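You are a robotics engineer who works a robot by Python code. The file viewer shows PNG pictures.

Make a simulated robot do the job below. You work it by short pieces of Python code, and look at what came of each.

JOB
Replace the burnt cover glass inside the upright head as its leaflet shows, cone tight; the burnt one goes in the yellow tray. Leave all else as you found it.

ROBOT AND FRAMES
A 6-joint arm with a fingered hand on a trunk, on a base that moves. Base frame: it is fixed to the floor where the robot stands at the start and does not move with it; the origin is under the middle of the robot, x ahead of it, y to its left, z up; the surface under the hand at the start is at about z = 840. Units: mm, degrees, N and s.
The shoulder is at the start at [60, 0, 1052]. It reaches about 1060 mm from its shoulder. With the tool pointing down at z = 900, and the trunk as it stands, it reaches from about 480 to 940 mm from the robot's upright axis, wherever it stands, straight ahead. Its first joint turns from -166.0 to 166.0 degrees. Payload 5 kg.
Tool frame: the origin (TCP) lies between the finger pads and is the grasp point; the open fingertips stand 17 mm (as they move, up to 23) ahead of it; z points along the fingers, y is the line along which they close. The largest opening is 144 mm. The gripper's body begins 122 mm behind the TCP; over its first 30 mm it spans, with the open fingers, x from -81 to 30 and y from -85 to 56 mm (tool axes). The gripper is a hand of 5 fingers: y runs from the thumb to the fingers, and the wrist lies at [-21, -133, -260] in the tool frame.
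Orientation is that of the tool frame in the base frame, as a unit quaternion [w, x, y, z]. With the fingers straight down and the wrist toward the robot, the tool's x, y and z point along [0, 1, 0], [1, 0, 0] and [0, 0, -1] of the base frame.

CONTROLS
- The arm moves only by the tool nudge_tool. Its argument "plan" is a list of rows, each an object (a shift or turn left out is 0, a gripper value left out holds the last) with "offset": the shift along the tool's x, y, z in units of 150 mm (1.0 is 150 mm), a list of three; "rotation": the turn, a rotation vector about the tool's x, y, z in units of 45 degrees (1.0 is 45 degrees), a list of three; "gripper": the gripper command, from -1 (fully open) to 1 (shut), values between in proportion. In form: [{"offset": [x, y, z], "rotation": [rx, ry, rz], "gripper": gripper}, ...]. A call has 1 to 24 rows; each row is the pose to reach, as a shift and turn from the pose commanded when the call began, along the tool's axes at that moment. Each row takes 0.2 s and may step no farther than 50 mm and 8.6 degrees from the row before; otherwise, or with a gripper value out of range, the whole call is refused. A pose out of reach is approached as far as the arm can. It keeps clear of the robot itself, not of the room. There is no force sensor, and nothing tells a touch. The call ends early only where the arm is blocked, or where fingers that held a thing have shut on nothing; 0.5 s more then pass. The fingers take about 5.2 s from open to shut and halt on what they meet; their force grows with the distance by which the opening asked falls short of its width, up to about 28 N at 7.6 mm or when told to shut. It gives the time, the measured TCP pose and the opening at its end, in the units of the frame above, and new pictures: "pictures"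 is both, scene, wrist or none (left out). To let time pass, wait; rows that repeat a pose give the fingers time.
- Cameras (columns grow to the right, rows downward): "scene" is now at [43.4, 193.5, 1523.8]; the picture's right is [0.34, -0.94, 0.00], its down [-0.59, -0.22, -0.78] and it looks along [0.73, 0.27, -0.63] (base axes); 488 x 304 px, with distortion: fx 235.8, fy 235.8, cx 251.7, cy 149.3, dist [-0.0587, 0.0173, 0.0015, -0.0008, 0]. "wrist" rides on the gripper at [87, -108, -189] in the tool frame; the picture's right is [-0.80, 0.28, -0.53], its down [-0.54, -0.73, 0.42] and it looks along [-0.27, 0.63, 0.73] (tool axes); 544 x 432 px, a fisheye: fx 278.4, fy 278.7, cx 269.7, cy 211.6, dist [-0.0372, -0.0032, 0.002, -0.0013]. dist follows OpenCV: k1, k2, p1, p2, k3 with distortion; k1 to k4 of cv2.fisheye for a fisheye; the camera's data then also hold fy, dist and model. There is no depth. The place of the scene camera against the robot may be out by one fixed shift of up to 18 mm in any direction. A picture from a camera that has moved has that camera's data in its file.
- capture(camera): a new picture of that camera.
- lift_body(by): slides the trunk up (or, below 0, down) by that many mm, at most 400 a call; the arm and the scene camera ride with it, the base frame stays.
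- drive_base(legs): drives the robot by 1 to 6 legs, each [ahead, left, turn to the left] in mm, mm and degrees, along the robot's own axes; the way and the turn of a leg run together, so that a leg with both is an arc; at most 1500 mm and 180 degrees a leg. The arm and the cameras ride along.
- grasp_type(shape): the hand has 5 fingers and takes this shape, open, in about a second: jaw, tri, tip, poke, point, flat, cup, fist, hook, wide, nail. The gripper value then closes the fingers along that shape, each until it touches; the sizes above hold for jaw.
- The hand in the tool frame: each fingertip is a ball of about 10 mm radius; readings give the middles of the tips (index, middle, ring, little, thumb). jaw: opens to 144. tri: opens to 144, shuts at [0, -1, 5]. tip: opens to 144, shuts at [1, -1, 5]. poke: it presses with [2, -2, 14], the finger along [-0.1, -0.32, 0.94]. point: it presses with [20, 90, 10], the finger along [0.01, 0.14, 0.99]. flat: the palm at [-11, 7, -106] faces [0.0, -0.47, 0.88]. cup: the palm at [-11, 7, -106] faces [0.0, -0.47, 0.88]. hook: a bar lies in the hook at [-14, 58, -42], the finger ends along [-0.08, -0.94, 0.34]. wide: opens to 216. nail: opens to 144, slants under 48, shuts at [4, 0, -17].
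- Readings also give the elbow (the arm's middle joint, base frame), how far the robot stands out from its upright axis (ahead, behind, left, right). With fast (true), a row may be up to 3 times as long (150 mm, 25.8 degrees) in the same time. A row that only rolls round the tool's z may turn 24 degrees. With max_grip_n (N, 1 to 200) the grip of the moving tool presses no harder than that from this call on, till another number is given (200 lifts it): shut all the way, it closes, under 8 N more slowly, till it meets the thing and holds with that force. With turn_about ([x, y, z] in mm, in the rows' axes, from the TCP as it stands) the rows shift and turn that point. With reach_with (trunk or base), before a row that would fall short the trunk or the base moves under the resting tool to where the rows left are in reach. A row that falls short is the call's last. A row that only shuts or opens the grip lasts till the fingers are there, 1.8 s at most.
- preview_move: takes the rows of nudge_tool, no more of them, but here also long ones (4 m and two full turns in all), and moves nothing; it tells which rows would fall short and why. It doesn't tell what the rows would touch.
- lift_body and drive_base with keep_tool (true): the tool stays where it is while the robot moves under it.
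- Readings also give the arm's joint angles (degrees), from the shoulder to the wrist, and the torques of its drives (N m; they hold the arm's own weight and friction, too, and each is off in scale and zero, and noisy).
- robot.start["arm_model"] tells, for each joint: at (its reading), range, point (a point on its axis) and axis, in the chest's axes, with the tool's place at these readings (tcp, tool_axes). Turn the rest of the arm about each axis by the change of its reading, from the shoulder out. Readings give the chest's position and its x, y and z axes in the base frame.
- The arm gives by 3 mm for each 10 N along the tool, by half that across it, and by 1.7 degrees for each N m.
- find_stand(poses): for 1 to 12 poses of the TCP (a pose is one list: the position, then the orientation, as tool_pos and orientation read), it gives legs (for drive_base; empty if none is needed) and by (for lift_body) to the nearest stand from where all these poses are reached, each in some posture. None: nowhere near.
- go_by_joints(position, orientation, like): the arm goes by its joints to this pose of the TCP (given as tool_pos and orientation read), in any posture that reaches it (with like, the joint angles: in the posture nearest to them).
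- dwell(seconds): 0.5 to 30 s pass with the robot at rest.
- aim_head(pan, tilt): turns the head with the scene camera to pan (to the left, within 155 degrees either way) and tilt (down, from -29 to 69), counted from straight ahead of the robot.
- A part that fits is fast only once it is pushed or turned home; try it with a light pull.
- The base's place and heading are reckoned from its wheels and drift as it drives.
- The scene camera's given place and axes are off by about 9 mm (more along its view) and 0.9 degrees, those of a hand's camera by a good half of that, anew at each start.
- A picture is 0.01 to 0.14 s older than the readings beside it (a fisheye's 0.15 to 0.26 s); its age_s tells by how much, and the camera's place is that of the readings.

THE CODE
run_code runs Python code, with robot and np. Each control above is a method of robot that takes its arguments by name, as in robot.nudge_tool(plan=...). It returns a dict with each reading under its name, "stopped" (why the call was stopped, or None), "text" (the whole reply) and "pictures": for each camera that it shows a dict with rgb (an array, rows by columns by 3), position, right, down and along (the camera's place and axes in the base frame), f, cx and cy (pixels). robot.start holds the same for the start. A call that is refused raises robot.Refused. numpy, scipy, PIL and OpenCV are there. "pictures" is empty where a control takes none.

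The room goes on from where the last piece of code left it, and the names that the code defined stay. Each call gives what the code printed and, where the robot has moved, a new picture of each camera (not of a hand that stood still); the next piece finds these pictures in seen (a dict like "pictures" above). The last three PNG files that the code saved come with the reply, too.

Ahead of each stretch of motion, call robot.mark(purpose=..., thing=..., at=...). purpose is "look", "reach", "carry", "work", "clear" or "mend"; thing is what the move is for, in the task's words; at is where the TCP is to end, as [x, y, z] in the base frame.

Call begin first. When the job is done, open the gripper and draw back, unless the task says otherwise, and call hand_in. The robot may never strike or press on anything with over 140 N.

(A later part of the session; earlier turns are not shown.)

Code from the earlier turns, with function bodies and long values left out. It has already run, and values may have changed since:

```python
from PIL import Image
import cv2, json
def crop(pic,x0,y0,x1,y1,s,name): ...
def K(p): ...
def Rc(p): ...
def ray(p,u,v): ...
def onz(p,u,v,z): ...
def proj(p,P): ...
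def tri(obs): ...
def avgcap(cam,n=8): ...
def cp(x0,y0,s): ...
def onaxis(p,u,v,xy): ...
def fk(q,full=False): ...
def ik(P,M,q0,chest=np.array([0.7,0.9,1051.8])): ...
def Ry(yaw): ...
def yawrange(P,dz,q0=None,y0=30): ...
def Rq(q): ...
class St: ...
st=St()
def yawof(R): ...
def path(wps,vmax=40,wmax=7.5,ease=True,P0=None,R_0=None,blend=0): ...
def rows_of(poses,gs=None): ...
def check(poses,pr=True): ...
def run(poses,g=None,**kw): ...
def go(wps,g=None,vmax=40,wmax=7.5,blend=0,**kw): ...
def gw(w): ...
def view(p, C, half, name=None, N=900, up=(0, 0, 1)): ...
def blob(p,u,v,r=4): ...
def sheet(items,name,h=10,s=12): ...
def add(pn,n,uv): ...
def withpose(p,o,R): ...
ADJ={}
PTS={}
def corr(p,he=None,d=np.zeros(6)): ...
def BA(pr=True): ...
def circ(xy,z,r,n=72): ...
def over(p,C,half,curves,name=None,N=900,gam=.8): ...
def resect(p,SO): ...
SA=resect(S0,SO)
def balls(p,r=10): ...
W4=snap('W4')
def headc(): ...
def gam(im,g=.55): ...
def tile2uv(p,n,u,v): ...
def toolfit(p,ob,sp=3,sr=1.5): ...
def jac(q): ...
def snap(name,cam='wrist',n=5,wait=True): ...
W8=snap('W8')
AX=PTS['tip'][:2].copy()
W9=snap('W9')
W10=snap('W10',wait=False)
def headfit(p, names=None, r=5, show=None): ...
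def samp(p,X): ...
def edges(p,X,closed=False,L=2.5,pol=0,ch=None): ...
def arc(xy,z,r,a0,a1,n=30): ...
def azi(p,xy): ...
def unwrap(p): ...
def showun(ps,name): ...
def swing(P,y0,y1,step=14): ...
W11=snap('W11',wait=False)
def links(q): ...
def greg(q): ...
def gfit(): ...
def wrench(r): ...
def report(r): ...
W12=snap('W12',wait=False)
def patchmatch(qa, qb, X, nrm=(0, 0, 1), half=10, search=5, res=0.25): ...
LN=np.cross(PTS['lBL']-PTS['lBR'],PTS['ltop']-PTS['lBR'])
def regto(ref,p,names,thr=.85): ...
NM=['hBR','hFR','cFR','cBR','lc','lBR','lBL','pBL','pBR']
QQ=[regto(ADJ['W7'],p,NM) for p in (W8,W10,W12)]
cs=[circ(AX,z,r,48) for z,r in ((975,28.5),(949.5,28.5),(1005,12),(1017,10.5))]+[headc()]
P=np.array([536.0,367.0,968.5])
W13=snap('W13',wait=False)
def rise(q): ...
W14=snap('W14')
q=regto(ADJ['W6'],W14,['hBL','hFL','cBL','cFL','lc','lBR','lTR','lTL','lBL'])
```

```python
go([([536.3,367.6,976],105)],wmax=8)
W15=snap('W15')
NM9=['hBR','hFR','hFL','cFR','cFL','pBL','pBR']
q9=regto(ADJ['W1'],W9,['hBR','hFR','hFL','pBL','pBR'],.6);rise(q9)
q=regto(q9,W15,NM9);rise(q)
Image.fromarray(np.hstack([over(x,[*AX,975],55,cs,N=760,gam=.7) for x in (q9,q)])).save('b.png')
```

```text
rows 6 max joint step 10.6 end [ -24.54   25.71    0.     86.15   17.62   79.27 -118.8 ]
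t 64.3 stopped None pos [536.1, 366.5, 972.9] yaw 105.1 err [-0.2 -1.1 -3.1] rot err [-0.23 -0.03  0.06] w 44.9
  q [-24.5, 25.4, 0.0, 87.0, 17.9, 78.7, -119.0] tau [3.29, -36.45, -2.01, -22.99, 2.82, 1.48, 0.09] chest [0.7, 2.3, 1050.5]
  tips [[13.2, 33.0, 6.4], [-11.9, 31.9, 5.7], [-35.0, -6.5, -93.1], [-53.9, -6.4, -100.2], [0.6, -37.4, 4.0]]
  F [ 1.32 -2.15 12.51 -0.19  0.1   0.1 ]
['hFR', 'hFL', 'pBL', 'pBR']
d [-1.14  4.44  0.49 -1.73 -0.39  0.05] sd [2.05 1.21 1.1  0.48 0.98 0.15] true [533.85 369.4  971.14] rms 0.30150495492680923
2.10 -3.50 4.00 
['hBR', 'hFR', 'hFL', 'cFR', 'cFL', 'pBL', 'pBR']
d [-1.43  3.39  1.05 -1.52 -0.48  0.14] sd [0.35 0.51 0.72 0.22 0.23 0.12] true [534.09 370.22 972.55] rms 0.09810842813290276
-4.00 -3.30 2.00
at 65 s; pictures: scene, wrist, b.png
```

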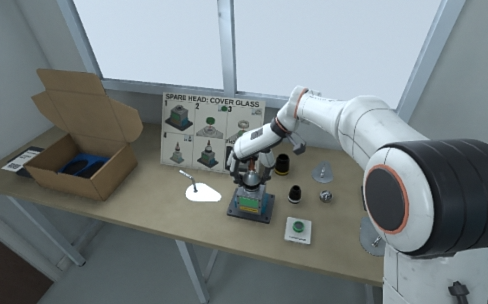

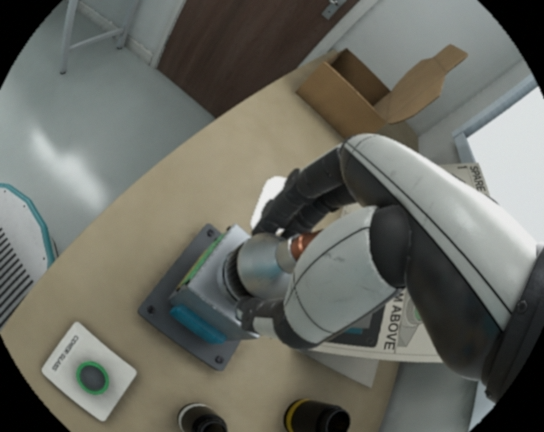

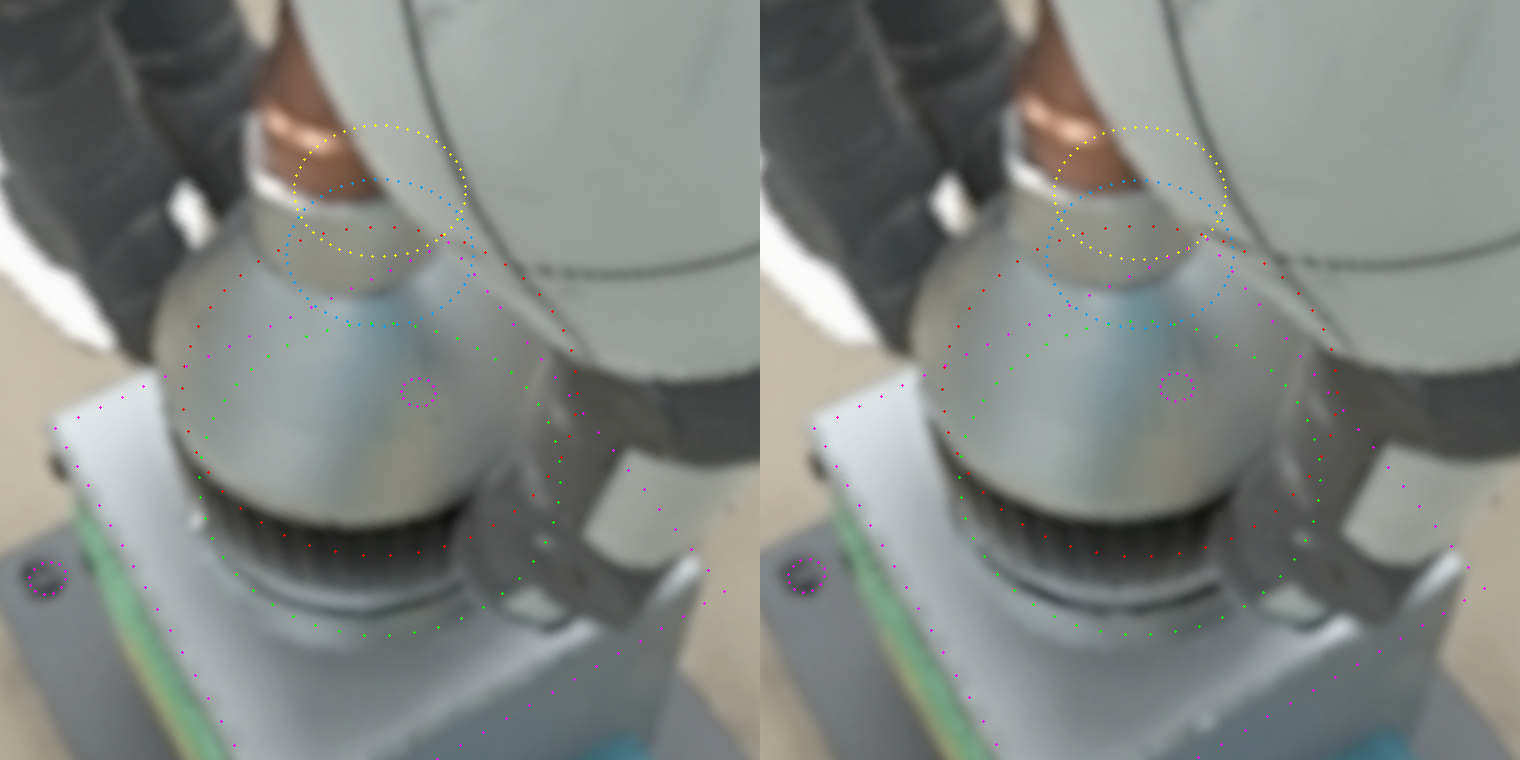

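```python
q=corr(W9)
ob={n:blob(W9,*proj(q,PTS[n])[0],5) for n in ['hBR','hFR','hFL']}
q9=toolfit(W9,ob,1,.2);rise(q9)
q11=regto(q9,W11,NM9,.7);rise(q11)
q15=regto(q9,W15,NM9);rise(q15)
import matplotlib; matplotlib.use('Agg'); import matplotlib.pyplot as plt
fig,ax=plt.subplots(2,1,figsize=(14,10))
zs=np.arange(935,985,.1)
for a_,L in zip(ax,([('415',q9),('568',q11),('771',q15)],[('250',QQ[0]),('463',QQ[1]),('626',QQ[2])])):
    a=azi(L[0][1],AX)
    for n,x in L: a_.plot(zs,samp(x,np.array([arc(AX,z,28.5,a-30,a+15,60) for z in zs])).mean((1,2)),label=n)
    a_.legend();a_.grid()
plt.savefig('a.png')
```

```text
d [ 0.16  0.4  -0.27 -0.01 -0.07 -0.05] sd [0.46 0.47 0.77 0.18 0.18 0.15] true [535.15 365.36 970.38] rms 0.36039447774258093
0.80 -1.80 -0.80 
['hBR', 'hFR', 'hFL', 'cFR', 'cFL', 'pBL']
d [ 1.   -0.1  -0.28  0.21 -0.25 -2.83] sd [0.36 0.49 0.75 0.23 0.22 0.16] true [536.91 365.04 970.08] rms 0.22006883680627767
0.80 -1.05 -0.60 
['hBR', 'hFR', 'hFL', 'cFR', 'cFL', 'pBL', 'pBR']
d [-0.12 -0.34 -0.1   0.09 -0.17  0.01] sd [0.35 0.51 0.69 0.22 0.23 0.12] true [535.39 366.49 971.4 ] rms 0.08664328012224719
2.10 -1.55 0.70 
Traceback (most recent call last):
  File "code34", line 7, in <module>
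    import matplotlib; matplotlib.use('Agg'); import matplotlib.pyplot as plt
    ^^^^^^^^^^^^^^^^^
ModuleNotFoundError: No module named 'matplotlib'
at 65 s; pictures: none, as the robot has not moved
```

```python
go([([536.1,367.6,975.5],154)],wmax=8)
W16=snap('W16',wait=False);q=regto(ADJ['W7'],W16,NM);rise(q)
```

```text
rows 8 max joint step 8.2 end [ -28.34   44.84    0.     55.96  -14.84  126.44 -170.27]
t 66.9 stopped None pos [534.7, 367.2, 973.7] yaw 153.9 err [-1.4 -0.4 -1.8] rot err [ 0.19  0.12 -0.09] w 44.7
  q [-28.2, 44.1, 0.0, 57.5, -13.9, 125.2, -170.1] tau [3.46, -41.65, -2.08, -21.08, 2.38, 2.66, 0.12] chest [0.7, 2.3, 1050.5]
  tips [[13.2, 33.0, 6.4], [-11.9, 31.9, 5.7], [-35.0, -6.5, -93.1], [-53.9, -6.4, -100.2], [0.7, -37.1, 4.6]]
  F [ 2.77 -1.09 12.43 -0.04 -0.11 -0.04]
['hBR', 'hFR', 'cFR', 'cBR', 'lc', 'lBR', 'lBL', 'pBL', 'pBR']
d [ 0.09  0.24 -1.4  -0.26 -0.08 -0.06] sd [0.4  0.34 0.55 0.16 0.22 0.09] true [534.82 367.01 971.27] rms 0.11066671428476743
2.30 -1.00 1.10
at 67 s; pictures: scene, wrist
```

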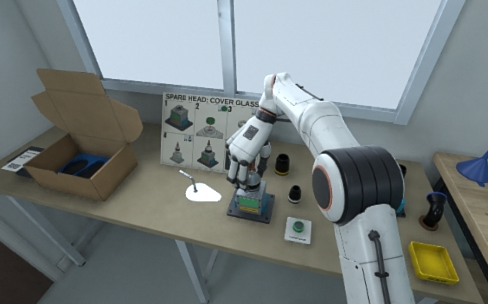

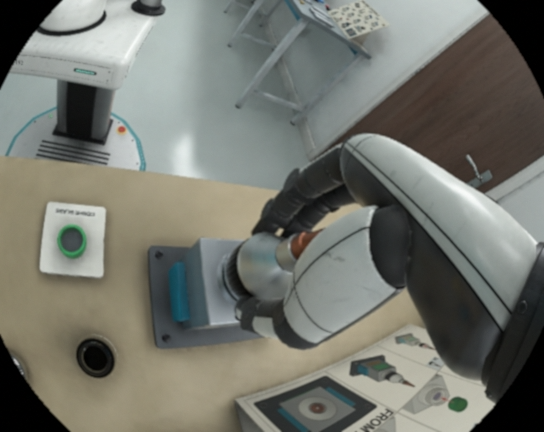

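```python
P=np.array([535.8,367.3,969.0])
run([(P,Ry(154)),(P,Ry(154))],g=[1.,gw(84)])
run(swing(P,154,-80,12))
run([(P,Ry(-80))],g=1.)
go([([535.8,367.5,974.5],60)],wmax=8)
showun([W4,W8,W10,W12,W16],'a.png')
```

```text
t 68.7 stopped None pos [535.4, 364.2, 971.9] yaw 153.9 err [-0.4 -3.1  2.9] rot err [ 0.1   0.06 -0.15] w 83.9
  q [-28.2, 44.1, 0.0, 57.8, -13.8, 124.9, -169.9] tau [1.78, -33.95, -2.1, -16.55, 1.88, 1.93, 0.02] chest [0.4, 1.8, 1050.5]
  tips [[12.6, 52.6, 4.5], [-11.8, 52.4, 4.9], [-34.3, -10.5, -78.7], [-51.8, -10.1, -87.7], [-1.1, -53.7, 4.1]]
  F [ 0.14  0.36 -0.05 -0.06  0.03 -0.  ]
rows 21 max joint step 32.1 end [-48.82  38.37   0.    67.54 -70.19 121.73  88.87]
t 72.5 stopped None pos [535.9, 364.4, 971.8] yaw -4.0 err [ 0.1 -2.9  2.8] rot err [ 0.08 -0.08 -0.02] w 84.0
  q [-46.0, 11.4, 0.0, 106.7, -55.2, 51.4, 62.6] tau [1.48, -23.72, -2.06, -18.89, -1.66, -0.96, -0.04] chest [0.6, 1.2, 1051.5]
  tips [[12.6, 52.6, 4.5], [-11.8, 52.4, 4.9], [-34.3, -10.5, -78.7], [-51.3, -11.7, -88.7], [-1.1, -53.7, 4.1]]
  F [ 0.51  1.76 -0.62 -0.59  0.01 -0.3 ]
t 74.3 stopped None pos [535.9, 365.9, 969.7] yaw -79.9 err [ 0.1 -1.4  0.7] rot err [-0.35  0.08  0.1 ] w 84.0
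  q [-48.9, 37.9, 0.0, 68.0, -70.4, 121.8, 88.7] tau [2.04, -31.83, -2.02, -16.49, -1.77, -0.21, -0.01] chest [0.9, 1.6, 1051.5]
  tips [[12.6, 52.6, 4.5], [-11.8, 52.4, 4.9], [-34.3, -10.5, -78.7], [-51.3, -11.7, -88.7], [-1.1, -53.7, 4.1]]
  F [ 0.75  0.51 -0.25  0.12  0.19 -0.08]
t 76.6 stopped None pos [535.9, 365.6, 969.8] yaw -79.8 err [ 0.1 -1.7  0.8] rot err [-0.24  0.09  0.21] w 46.6
  q [-48.9, 37.9, 0.0, 68.1, -70.3, 121.8, 88.6] tau [1.18, -32.61, -2.21, -16.82, -1.56, -0.26, 0.03] chest [0.9, 1.4, 1051.5]
  tips [[12.7, 32.5, 5.0], [-12.7, 33.3, 5.7], [-34.8, -9.8, -87.1], [-50.9, -10.4, -95.4], [0.0, -35.9, 3.9]]
  F [-0.31  1.24  0.29  0.32 -0.08  0.04]
rows 19 max joint step 21.0 end [-29.36  11.47   0.   106.23  23.17  39.4  -64.08]
t 80.8 stopped None pos [535.6, 365.4, 972.4] yaw 60.2 err [-0.2 -2.1 -2.1] rot err [-0.2 -0.3  0.2] w 45.5
  q [-29.3, 11.0, 0.0, 107.0, 23.5, 38.9, -64.7] tau [2.87, -31.02, -2.14, -24.71, 1.64, -1.56, 0.07] chest [-0.1, 1.7, 1050.6]
  tips [[12.7, 32.5, 5.0], [-12.8, 32.9, 5.3], [-35.6, -5.1, -93.2], [-52.6, -8.1, -100.9], [0.2, -36.5, 3.9]]
  F [ 1.53 -1.04  9.94  0.28  0.13  0.13]
[  0.32  -0.   974.34]
[  0.63  -2.32 980.37]
[ -0.02  -0.76 977.57]
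[  0.87  -3.28 981.93]
[  0.65  -1.92 983.19]
at 81 s; pictures: scene, wrist, a.png
```

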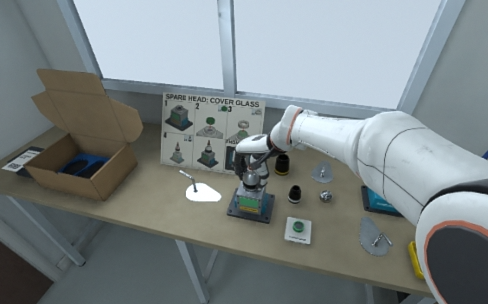

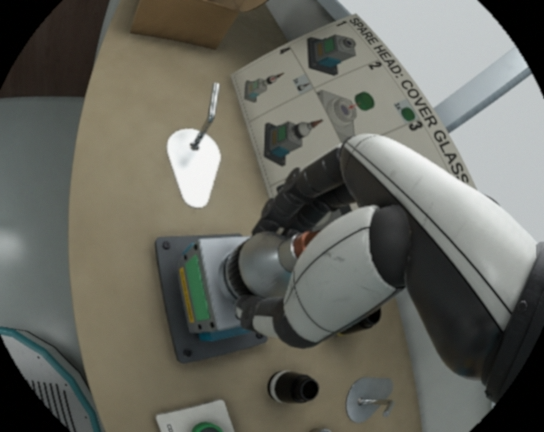

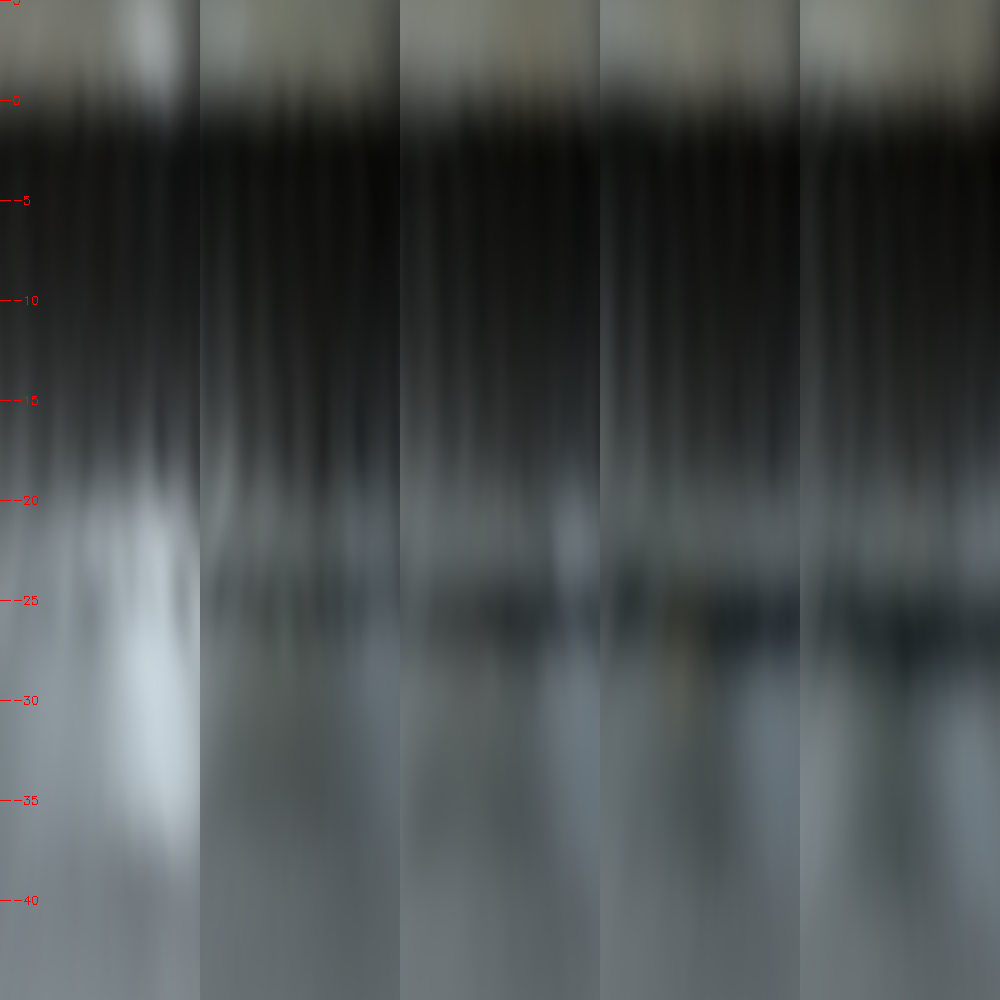

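```python
go([([535.6,367.5,974.5],154)],wmax=8)
W17=snap('W17',wait=False);q=regto(ADJ['W7'],W17,NM);rise(q)
showun([W4,W8,W10,W12,W16,W17],'a.png')
over(q,[*AX,975],55,cs[:2],'b.png',N=900,gam=.7)
```

```text
rows 13 max joint step 11.5 end [ -28.37   44.96    0.     55.92  -14.76  126.31 -170.2 ]
t 83.8 stopped None pos [536.0, 365.6, 972.9] yaw 153.8 err [ 0.4 -1.9 -1.6] rot err [ 0.29  0.18 -0.24] w 45.1
  q [-28.1, 44.1, 0.0, 57.6, -13.7, 125.1, -170.0] tau [1.87, -41.7, -2.1, -20.97, 2.6, 2.34, -0.03] chest [0.2, 1.7, 1050.6]
  tips [[13.4, 33.2, 5.9], [-12.0, 34.6, 6.0], [-35.6, -5.1, -93.2], [-52.6, -8.1, -100.9], [-0.2, -34.5, 4.0]]
  F [ 1.33  1.03 11.35 -0.17 -0.72 -0.02]
['hBR', 'hFR', 'cFR', 'cBR', 'lc', 'lBR', 'lBL', 'pBL', 'pBR']
d [-0.    0.94 -0.02  0.08 -0.22 -0.09] sd [0.4  0.35 0.55 0.16 0.22 0.09] true [535.29 366.2  971.37] rms 0.11658599487067452
3.60 -0.80 2.80 
[  0.32  -0.   974.34]
[  0.63  -2.32 980.37]
[ -0.02  -0.76 977.57]
[  0.87  -3.28 981.93]
[  0.65  -1.92 983.19]
[  0.78  -2.61 983.72]
at 84 s; pictures: scene, wrist, a.png, b.png
```

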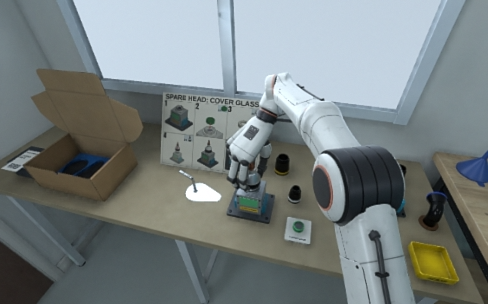

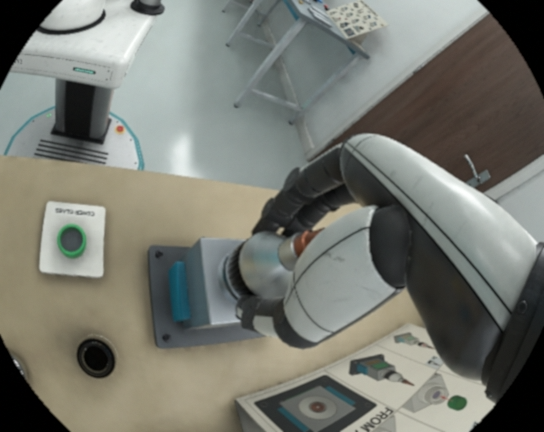

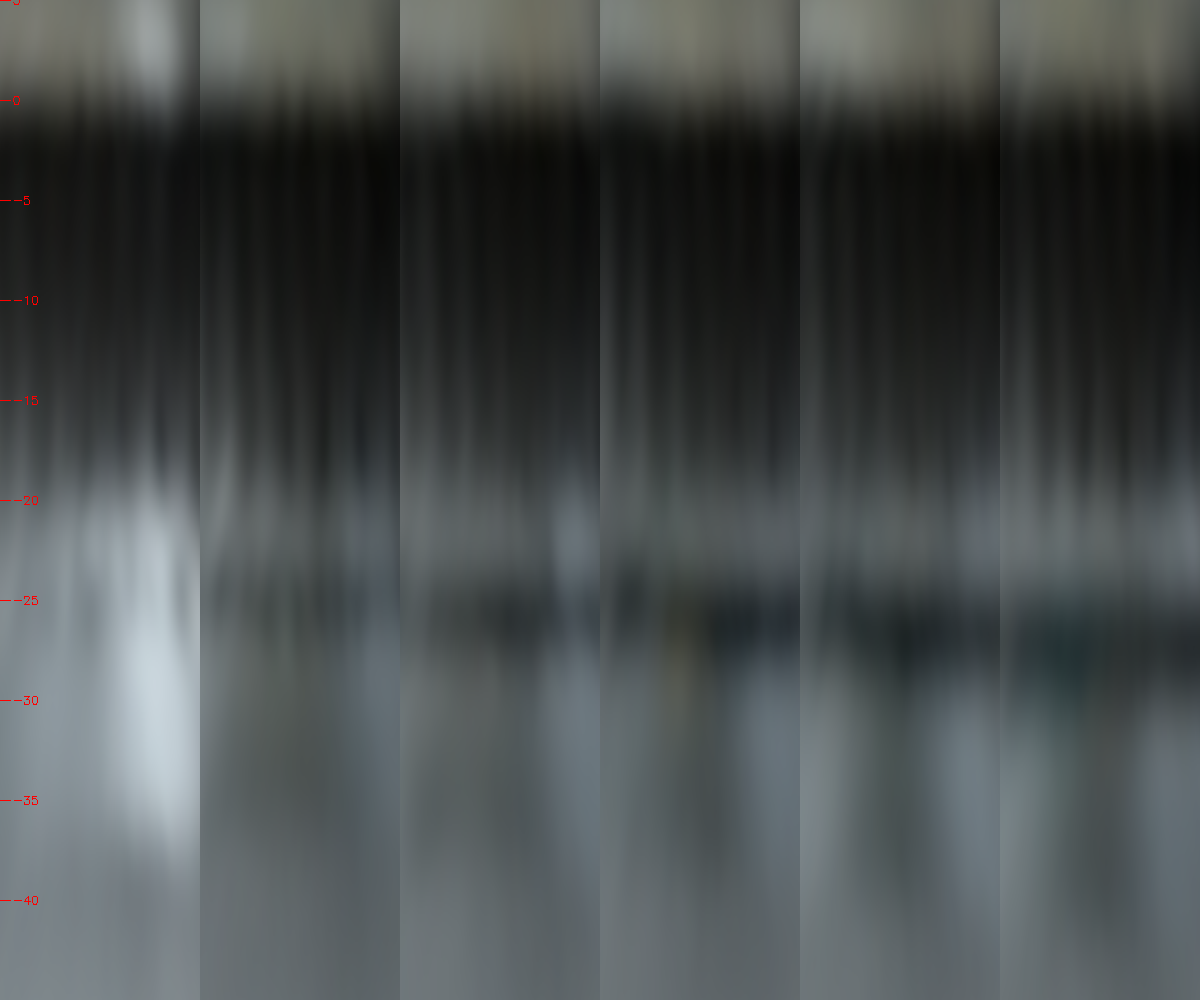

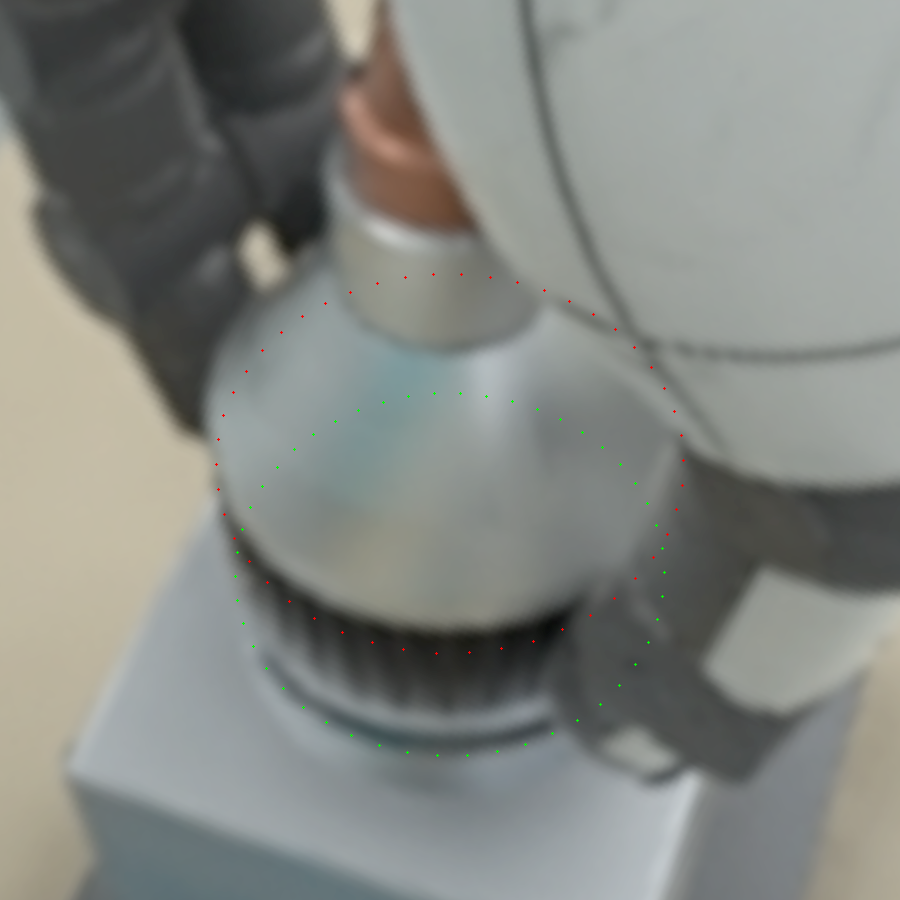

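```python
P=np.array([535.8,367.3,971.5])
run([(P,Ry(154)),(P,Ry(154))],g=[1.,gw(84)])
run(swing(P,154,-10,12))
run([(P,Ry(-10))],g=1.)
go([([535.8,367.5,976.5],70)],wmax=8)
```

```text
t 85.9 stopped None pos [536.5, 366.0, 973.2] yaw 153.6 err [ 0.7 -1.3  1.7] rot err [-0.16  0.04 -0.4 ] w 84.3
  q [-28.2, 44.3, 0.0, 57.2, -14.2, 125.4, -169.9] tau [1.9, -34.1, -2.06, -16.59, 1.84, 1.91, 0.02] chest [-0.0, 1.5, 1050.6]
  tips [[11.8, 51.8, 6.1], [-11.8, 52.3, 4.7], [-35.3, -8.6, -79.3], [-52.1, -11.9, -88.6], [-0.3, -54.4, 3.7]]
  F [ 0.2   0.16  0.06 -0.05  0.02 -0.  ]
rows 15 max joint step 31.8 end [-47.18  13.38   0.   104.07 -57.38  57.09  66.62]
t 89.6 stopped None pos [534.8, 365.0, 973.4] yaw -10.1 err [-1.  -2.3  1.9] rot err [ 0.07 -0.09 -0.14] w 84.3
  q [-47.2, 12.8, 0.0, 104.4, -57.4, 57.2, 66.6] tau [1.4, -24.35, -2.12, -18.8, -1.83, -0.84, -0.01] chest [1.1, 1.3, 1051.1]
  tips [[11.8, 51.8, 6.1], [-11.8, 52.3, 4.7], [-35.3, -10.2, -78.9], [-52.1, -11.9, -88.6], [0.0, -53.8, 4.0]]
  F [ 0.19  1.71 -0.26 -0.56 -0.04 -0.31]
t 91.9 stopped None pos [534.8, 364.8, 972.9] yaw -10.0 err [-1.  -2.5  1.4] rot err [-0.09 -0.07  0.02] w 46.5
  q [-47.2, 12.8, 0.0, 104.4, -57.4, 57.2, 66.4] tau [1.58, -25.7, -2.21, -18.64, -1.8, -0.96, 0.02] chest [1.2, 1.3, 1051.1]
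  tips [[12.1, 32.6, 6.8], [-12.9, 32.4, 5.0], [-35.2, -9.9, -87.2], [-51.3, -10.8, -95.7], [0.5, -35.6, 3.1]]
  F [-1.44 -0.59  0.74  0.14 -0.35  0.06]
rows 11 max joint step 21.7 end [-27.5   13.82   0.   102.82  25.8   47.74 -79.45]
t 94.6 stopped None pos [534.8, 367.6, 978.9] yaw 70.0 err [-1.   0.1  2.4] rot err [ 0.    0.   -0.04] w 45.7
  q [-27.3, 13.3, 0.0, 103.0, 25.7, 48.0, -79.6] tau [2.01, -25.57, -2.14, -19.92, 1.58, -0.33, 0.06] chest [1.4, 1.1, 1051.1]
  tips [[12.1, 32.6, 6.8], [-13.5, 32.3, 5.2], [-35.1, -5.8, -92.1], [-52.9, -8.0, -100.0], [0.5, -35.6, 3.1]]
  F [1.79 0.73 0.27 0.15 0.51 0.26]
at 95 s; pictures: scene, wrist
```

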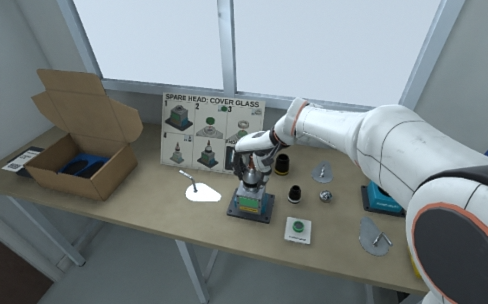

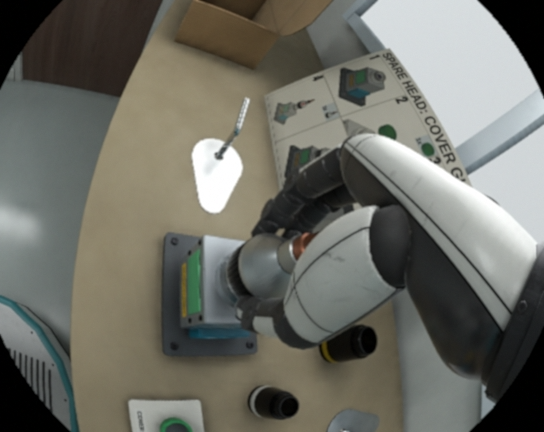

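```python
robot.mark(purpose='carry',thing='cone: lift it off the head',at=[536,367,1025])
go([([535.8,367.5,1025],70)],vmax=9)
W18=snap('W18')
over(corr(W18),[*AX,985],70,[],'b.png',N=1000,gam=.8)
def ortho(p,z,x0,x1,y0,y1,s,name,grid=50):
    xs=np.arange(x1,x0,-1/s);ys=np.arange(y1,y0,-1/s);X=np.stack([*np.meshgrid(xs,ys,indexing='ij'),np.full((len(xs),len(ys)),z)],-1)
    uv=proj(p,X.reshape(-1,3)).reshape(len(xs),len(ys),2).astype(np.float32);im=cv2.remap(p['rgb'],uv[...,0],uv[...,1],cv2.INTER_CUBIC)
    for x in range(int(np.ceil(x0/grid))*grid,int(x1),grid):
        for y in range(int(np.ceil(y0/grid))*grid,int(y1),grid):
            cv2.drawMarker(im,(int((y1-y)*s),int((x1-x)*s)),(255,0,0),cv2.MARKER_CROSS,5);cv2.putText(im,str(y),(int((y1-y)*s)-12,12),0,.4,(255,255,0))
        cv2.putText(im,str(x),(0,int((x1-x)*s)+4),0,.4,(255,255,0))
    if name: Image.fromarray(im).save(name)
    return im
ortho(SA,841,320,850,-330,720,1.5,'a.png');
```

```text
rows 7 max joint step 1.0 end [-27.53  11.39   0.    98.86  20.05  53.82 -75.71]
t 96.3 stopped None pos [534.7, 366.1, 1026.6] yaw 69.9 err [-1.1 -1.4  1.6] rot err [ 0.    0.   -0.15] w 45.6
  q [-27.3, 10.9, 0.0, 99.1, 20.0, 54.1, -75.8] tau [2.06, -24.94, -1.9, -20.24, 1.66, -0.45, -0.01] chest [1.3, 1.0, 1051.1]
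  tips [[12.1, 32.6, 6.8], [-11.2, 33.7, 4.7], [-35.1, -5.8, -92.1], [-52.9, -8.0, -100.0], [-1.1, -36.3, 4.0]]
  F [1.76 0.4  0.87 0.11 0.54 0.35]
at 97 s; pictures: scene, wrist, b.png, a.png
```

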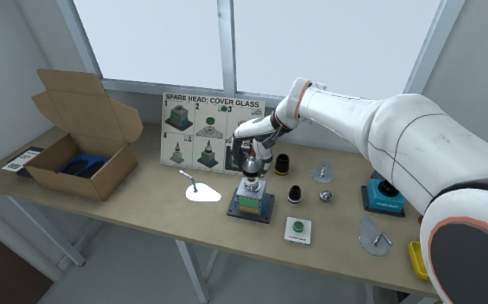

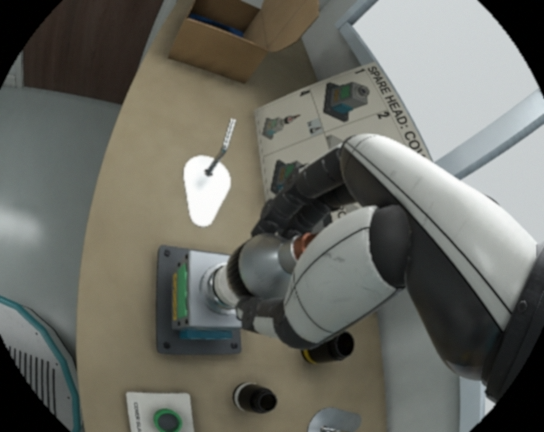

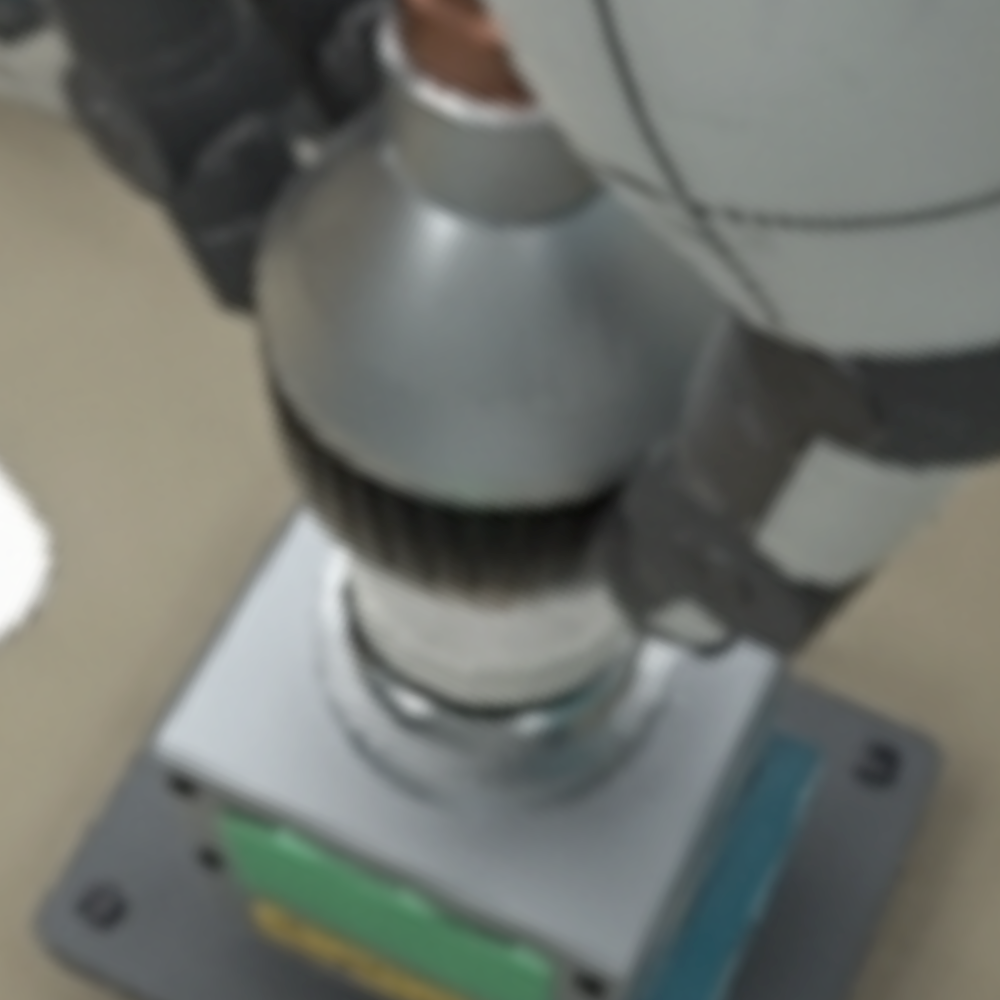

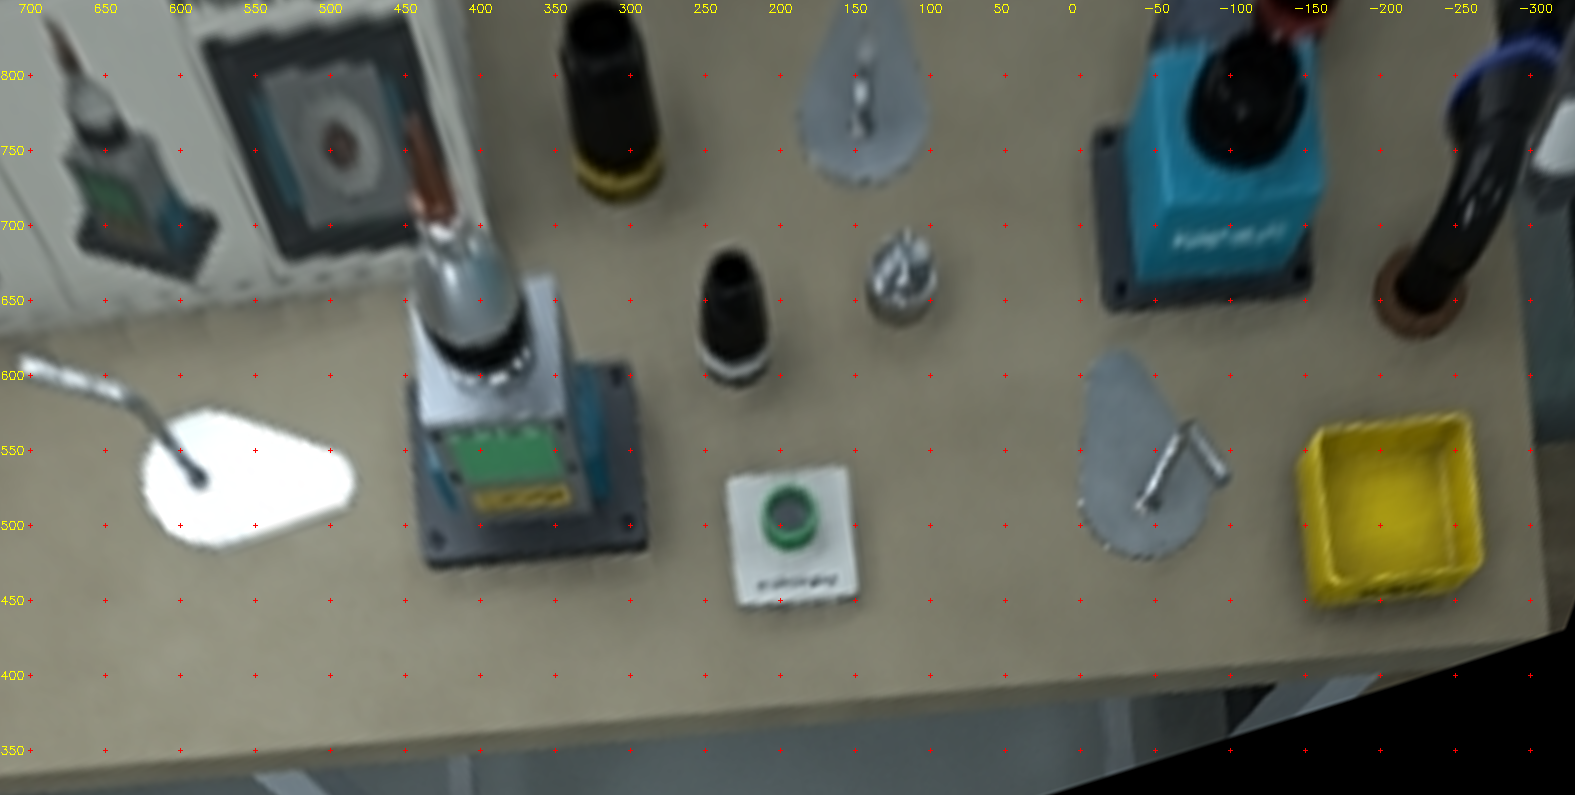

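```python
CONE=np.array([427.,522.])
robot.mark(purpose='carry',thing='cone: stand it on the bench',at=[*CONE,857])
ps=path([([*CONE,1015],105),([*CONE,872],105)],vmax=30,blend=1.5)
ps+=[(np.array([*CONE,z]),Ry(105)) for z in (865,860,857)]
assert check(ps);run(ps)
W19=snap('W19',wait=False)
over(corr(W19),[*CONE,860],70,[circ(CONE,841,28.5)],'b.png',N=900,gam=.8);
```

```text
rows 16 max joint step 4.0 end [ -43.38   32.89    0.     93.2    33.99   53.   -107.84]
t 100.5 stopped None pos [425.4, 519.4, 858.5] yaw 104.8 err [-1.6 -2.6  1.5] rot err [ 0.23  0.03 -0.18] w 45.5
  q [-43.2, 32.2, 0.0, 94.0, 34.4, 52.9, -108.2] tau [1.39, -30.84, -2.05, -17.6, 1.72, 0.54, 0.06] chest [1.3, 1.6, 1051.2]
  tips [[12.1, 32.6, 6.8], [-11.4, 32.3, 4.6], [-35.1, -5.8, -92.1], [-52.9, -8.0, -100.0], [1.6, -35.9, 4.0]]
  F [-0.5   1.15 -2.56  0.32  0.01 -0.14]
at 100 s; pictures: scene, wrist, b.png
```

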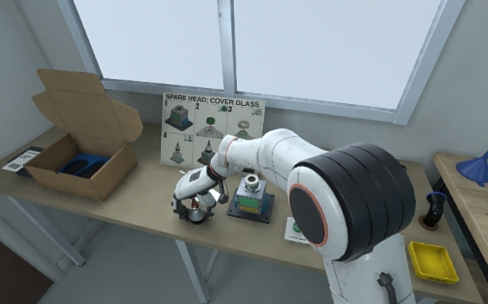

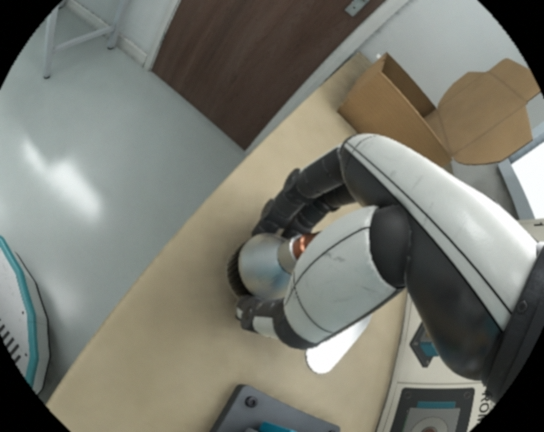

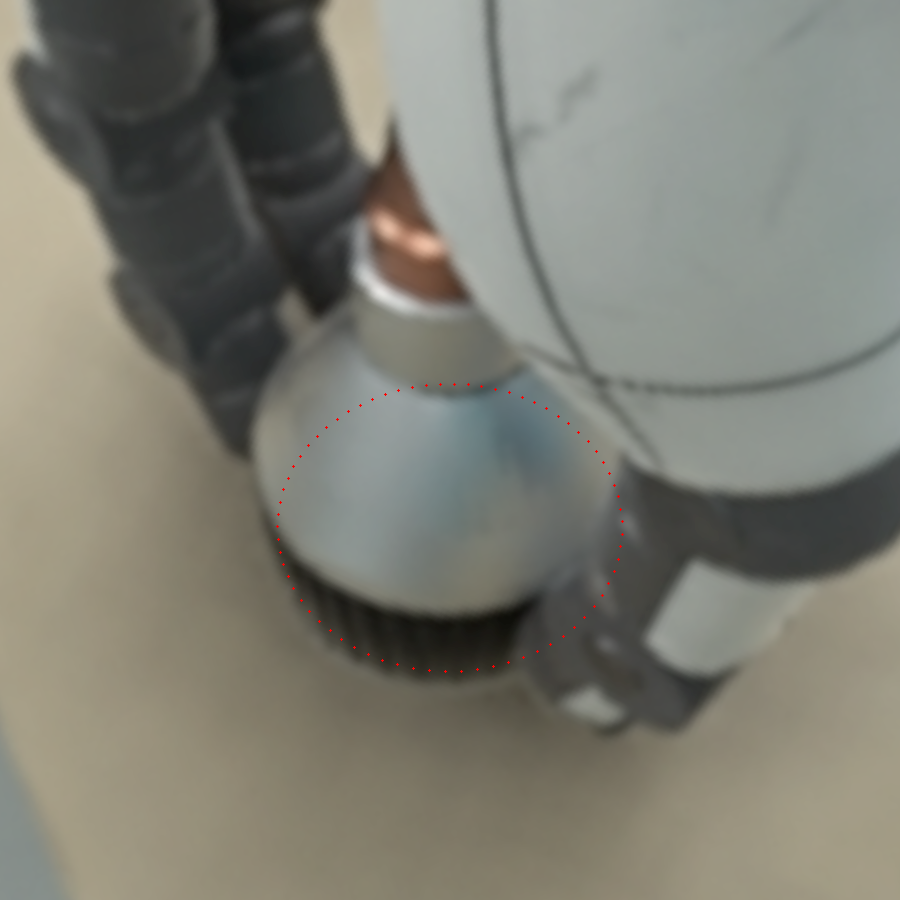

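```python
r=run([(np.array([*CONE,855.5]),Ry(105))])
if wrench(r)[2]<-3.5:
    robot.mark(purpose='clear',thing='cone',at=[*CONE,1000])
    run([(st.P,st.R)],g=gw(80))
    W20=snap('W20',wait=False)
    over(corr(W20),[*CONE,860],70,[circ(CONE,841,28.5)],'b.png',N=900,gam=.8)
S20=snap('S20','scene',wait=False);crop(S20,230,160,275,205,20,'a.png')
```

```text
t 100.8 stopped None pos [425.4, 519.4, 858.4] yaw 104.8 err [-1.6 -2.6  2.9] rot err [ 0.24 -0.08 -0.18] w 45.5
  q [-43.2, 32.2, 0.0, 94.0, 34.5, 52.8, -108.2] tau [2.27, -29.1, -2.03, -16.29, 1.55, 0.29, -0.07] chest [1.2, 1.6, 1051.2]
  tips [[12.1, 32.6, 6.8], [-11.4, 32.3, 4.6], [-35.1, -5.8, -92.1], [-52.9, -8.0, -100.0], [1.6, -35.9, 4.0]]
  F [ 0.08 -0.25 -5.88  0.96  0.1  -0.15]
t 102.5 stopped None pos [425.6, 520.4, 856.8] yaw 104.8 err [-1.4 -1.6  1.3] rot err [ 0.23  0.03 -0.18] w 79.9
  q [-43.1, 32.2, 0.0, 94.1, 34.5, 52.8, -108.3] tau [1.63, -31.04, -2.16, -17.02, 1.65, 0.59, 0.02] chest [1.3, 1.7, 1051.1]
  tips [[13.4, 49.6, 5.5], [-12.0, 49.9, 5.3], [-34.7, -9.9, -79.0], [-52.6, -11.2, -90.4], [-0.6, -52.1, 3.6]]
  F [-1.49 -0.57 -2.42  0.65 -0.2  -0.25]
at 103 s; pictures: scene, wrist, b.png, a.png
```

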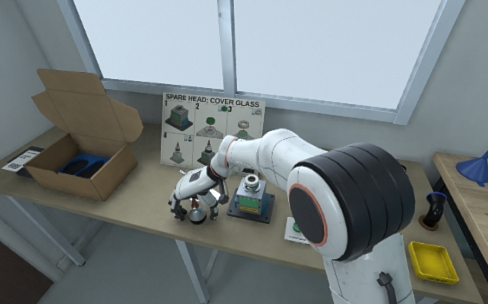

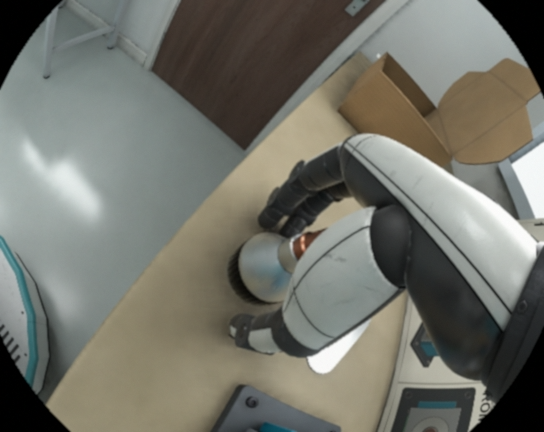

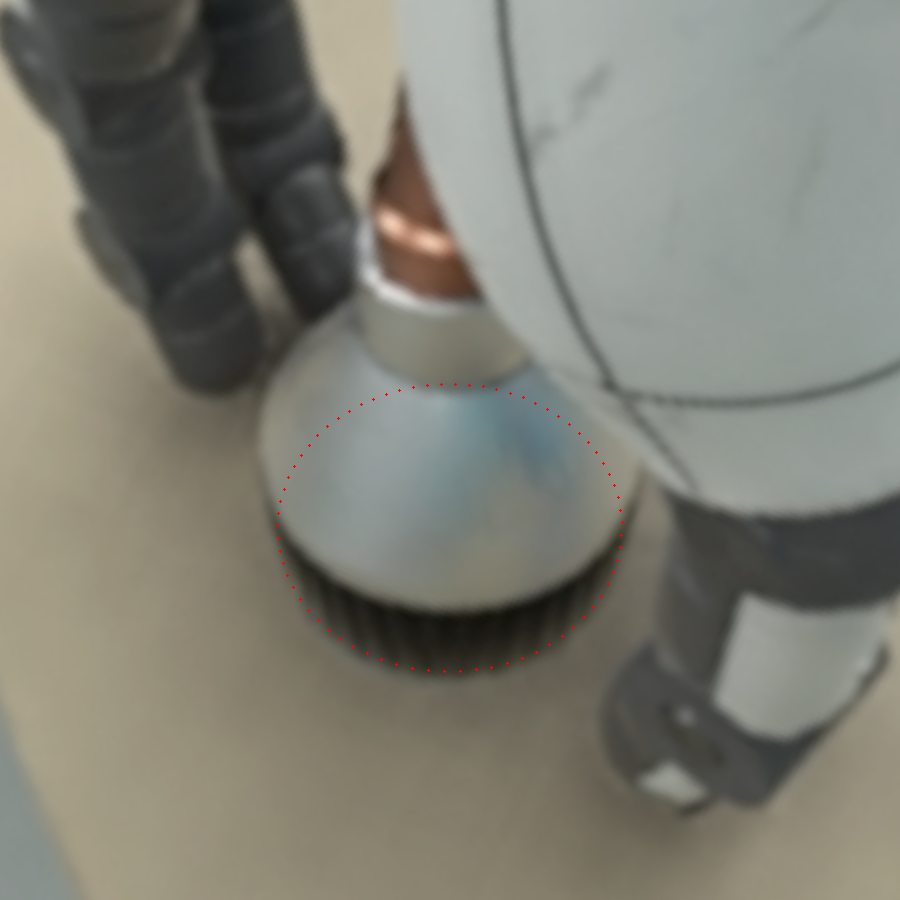

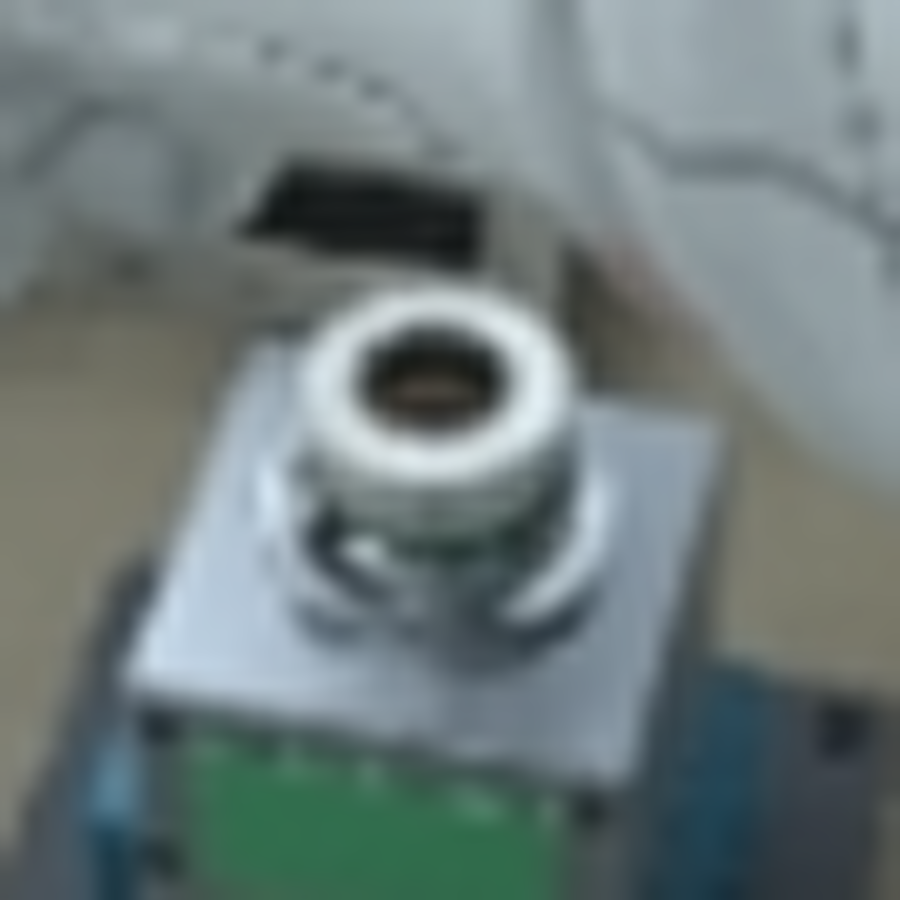

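```python
robot.mark(purpose='reach',thing='white ring on the head',at=[535.5,367,979])
go([([*CONE,1030],105),([535.8,367.3,1025],105)],vmax=32,blend=1.2,g=gw(70))
W21=snap('W21')
q=regto(q9,W21,NM9,.75)
over(q,[*AX,965],50,[circ(AX,949.5,28.5),circ(AX,980,21),headc()],'b.png',N=1000,gam=.8);
```

```text
rows 13 max joint step 3.5 end [ -24.6    23.64    0.     82.25   14.05   85.05 -116.84]
t 105.5 stopped None pos [535.6, 365.8, 1025.5] yaw 104.8 err [-0.2 -1.5  0.5] rot err [ 0.44  0.17 -0.18] w 70.3
  q [-24.3, 23.1, 0.0, 82.7, 14.5, 85.1, -117.1] tau [0.9, -28.0, -2.14, -18.5, 2.26, 0.91, 0.05] chest [1.6, 1.1, 1051.1]
  tips [[11.7, 45.3, 5.6], [-11.6, 45.0, 7.1], [-34.4, -10.2, -78.5], [-51.6, -11.5, -88.1], [-0.2, -46.2, 4.1]]
  F [ 0.98  2.38 -0.16 -0.48  0.29  0.19]
['hBR', 'hFR', 'hFL', 'cFR', 'cFL', 'pBL', 'pBR']
d [ 0.34 -1.06  0.7   0.28  0.03 -0.07] sd [0.64 0.83 0.89 0.26 0.26 0.14] true [ 534.86  364.97 1026.75] rms 0.13287590241732558
at 106 s; pictures: scene, wrist, b.png
```

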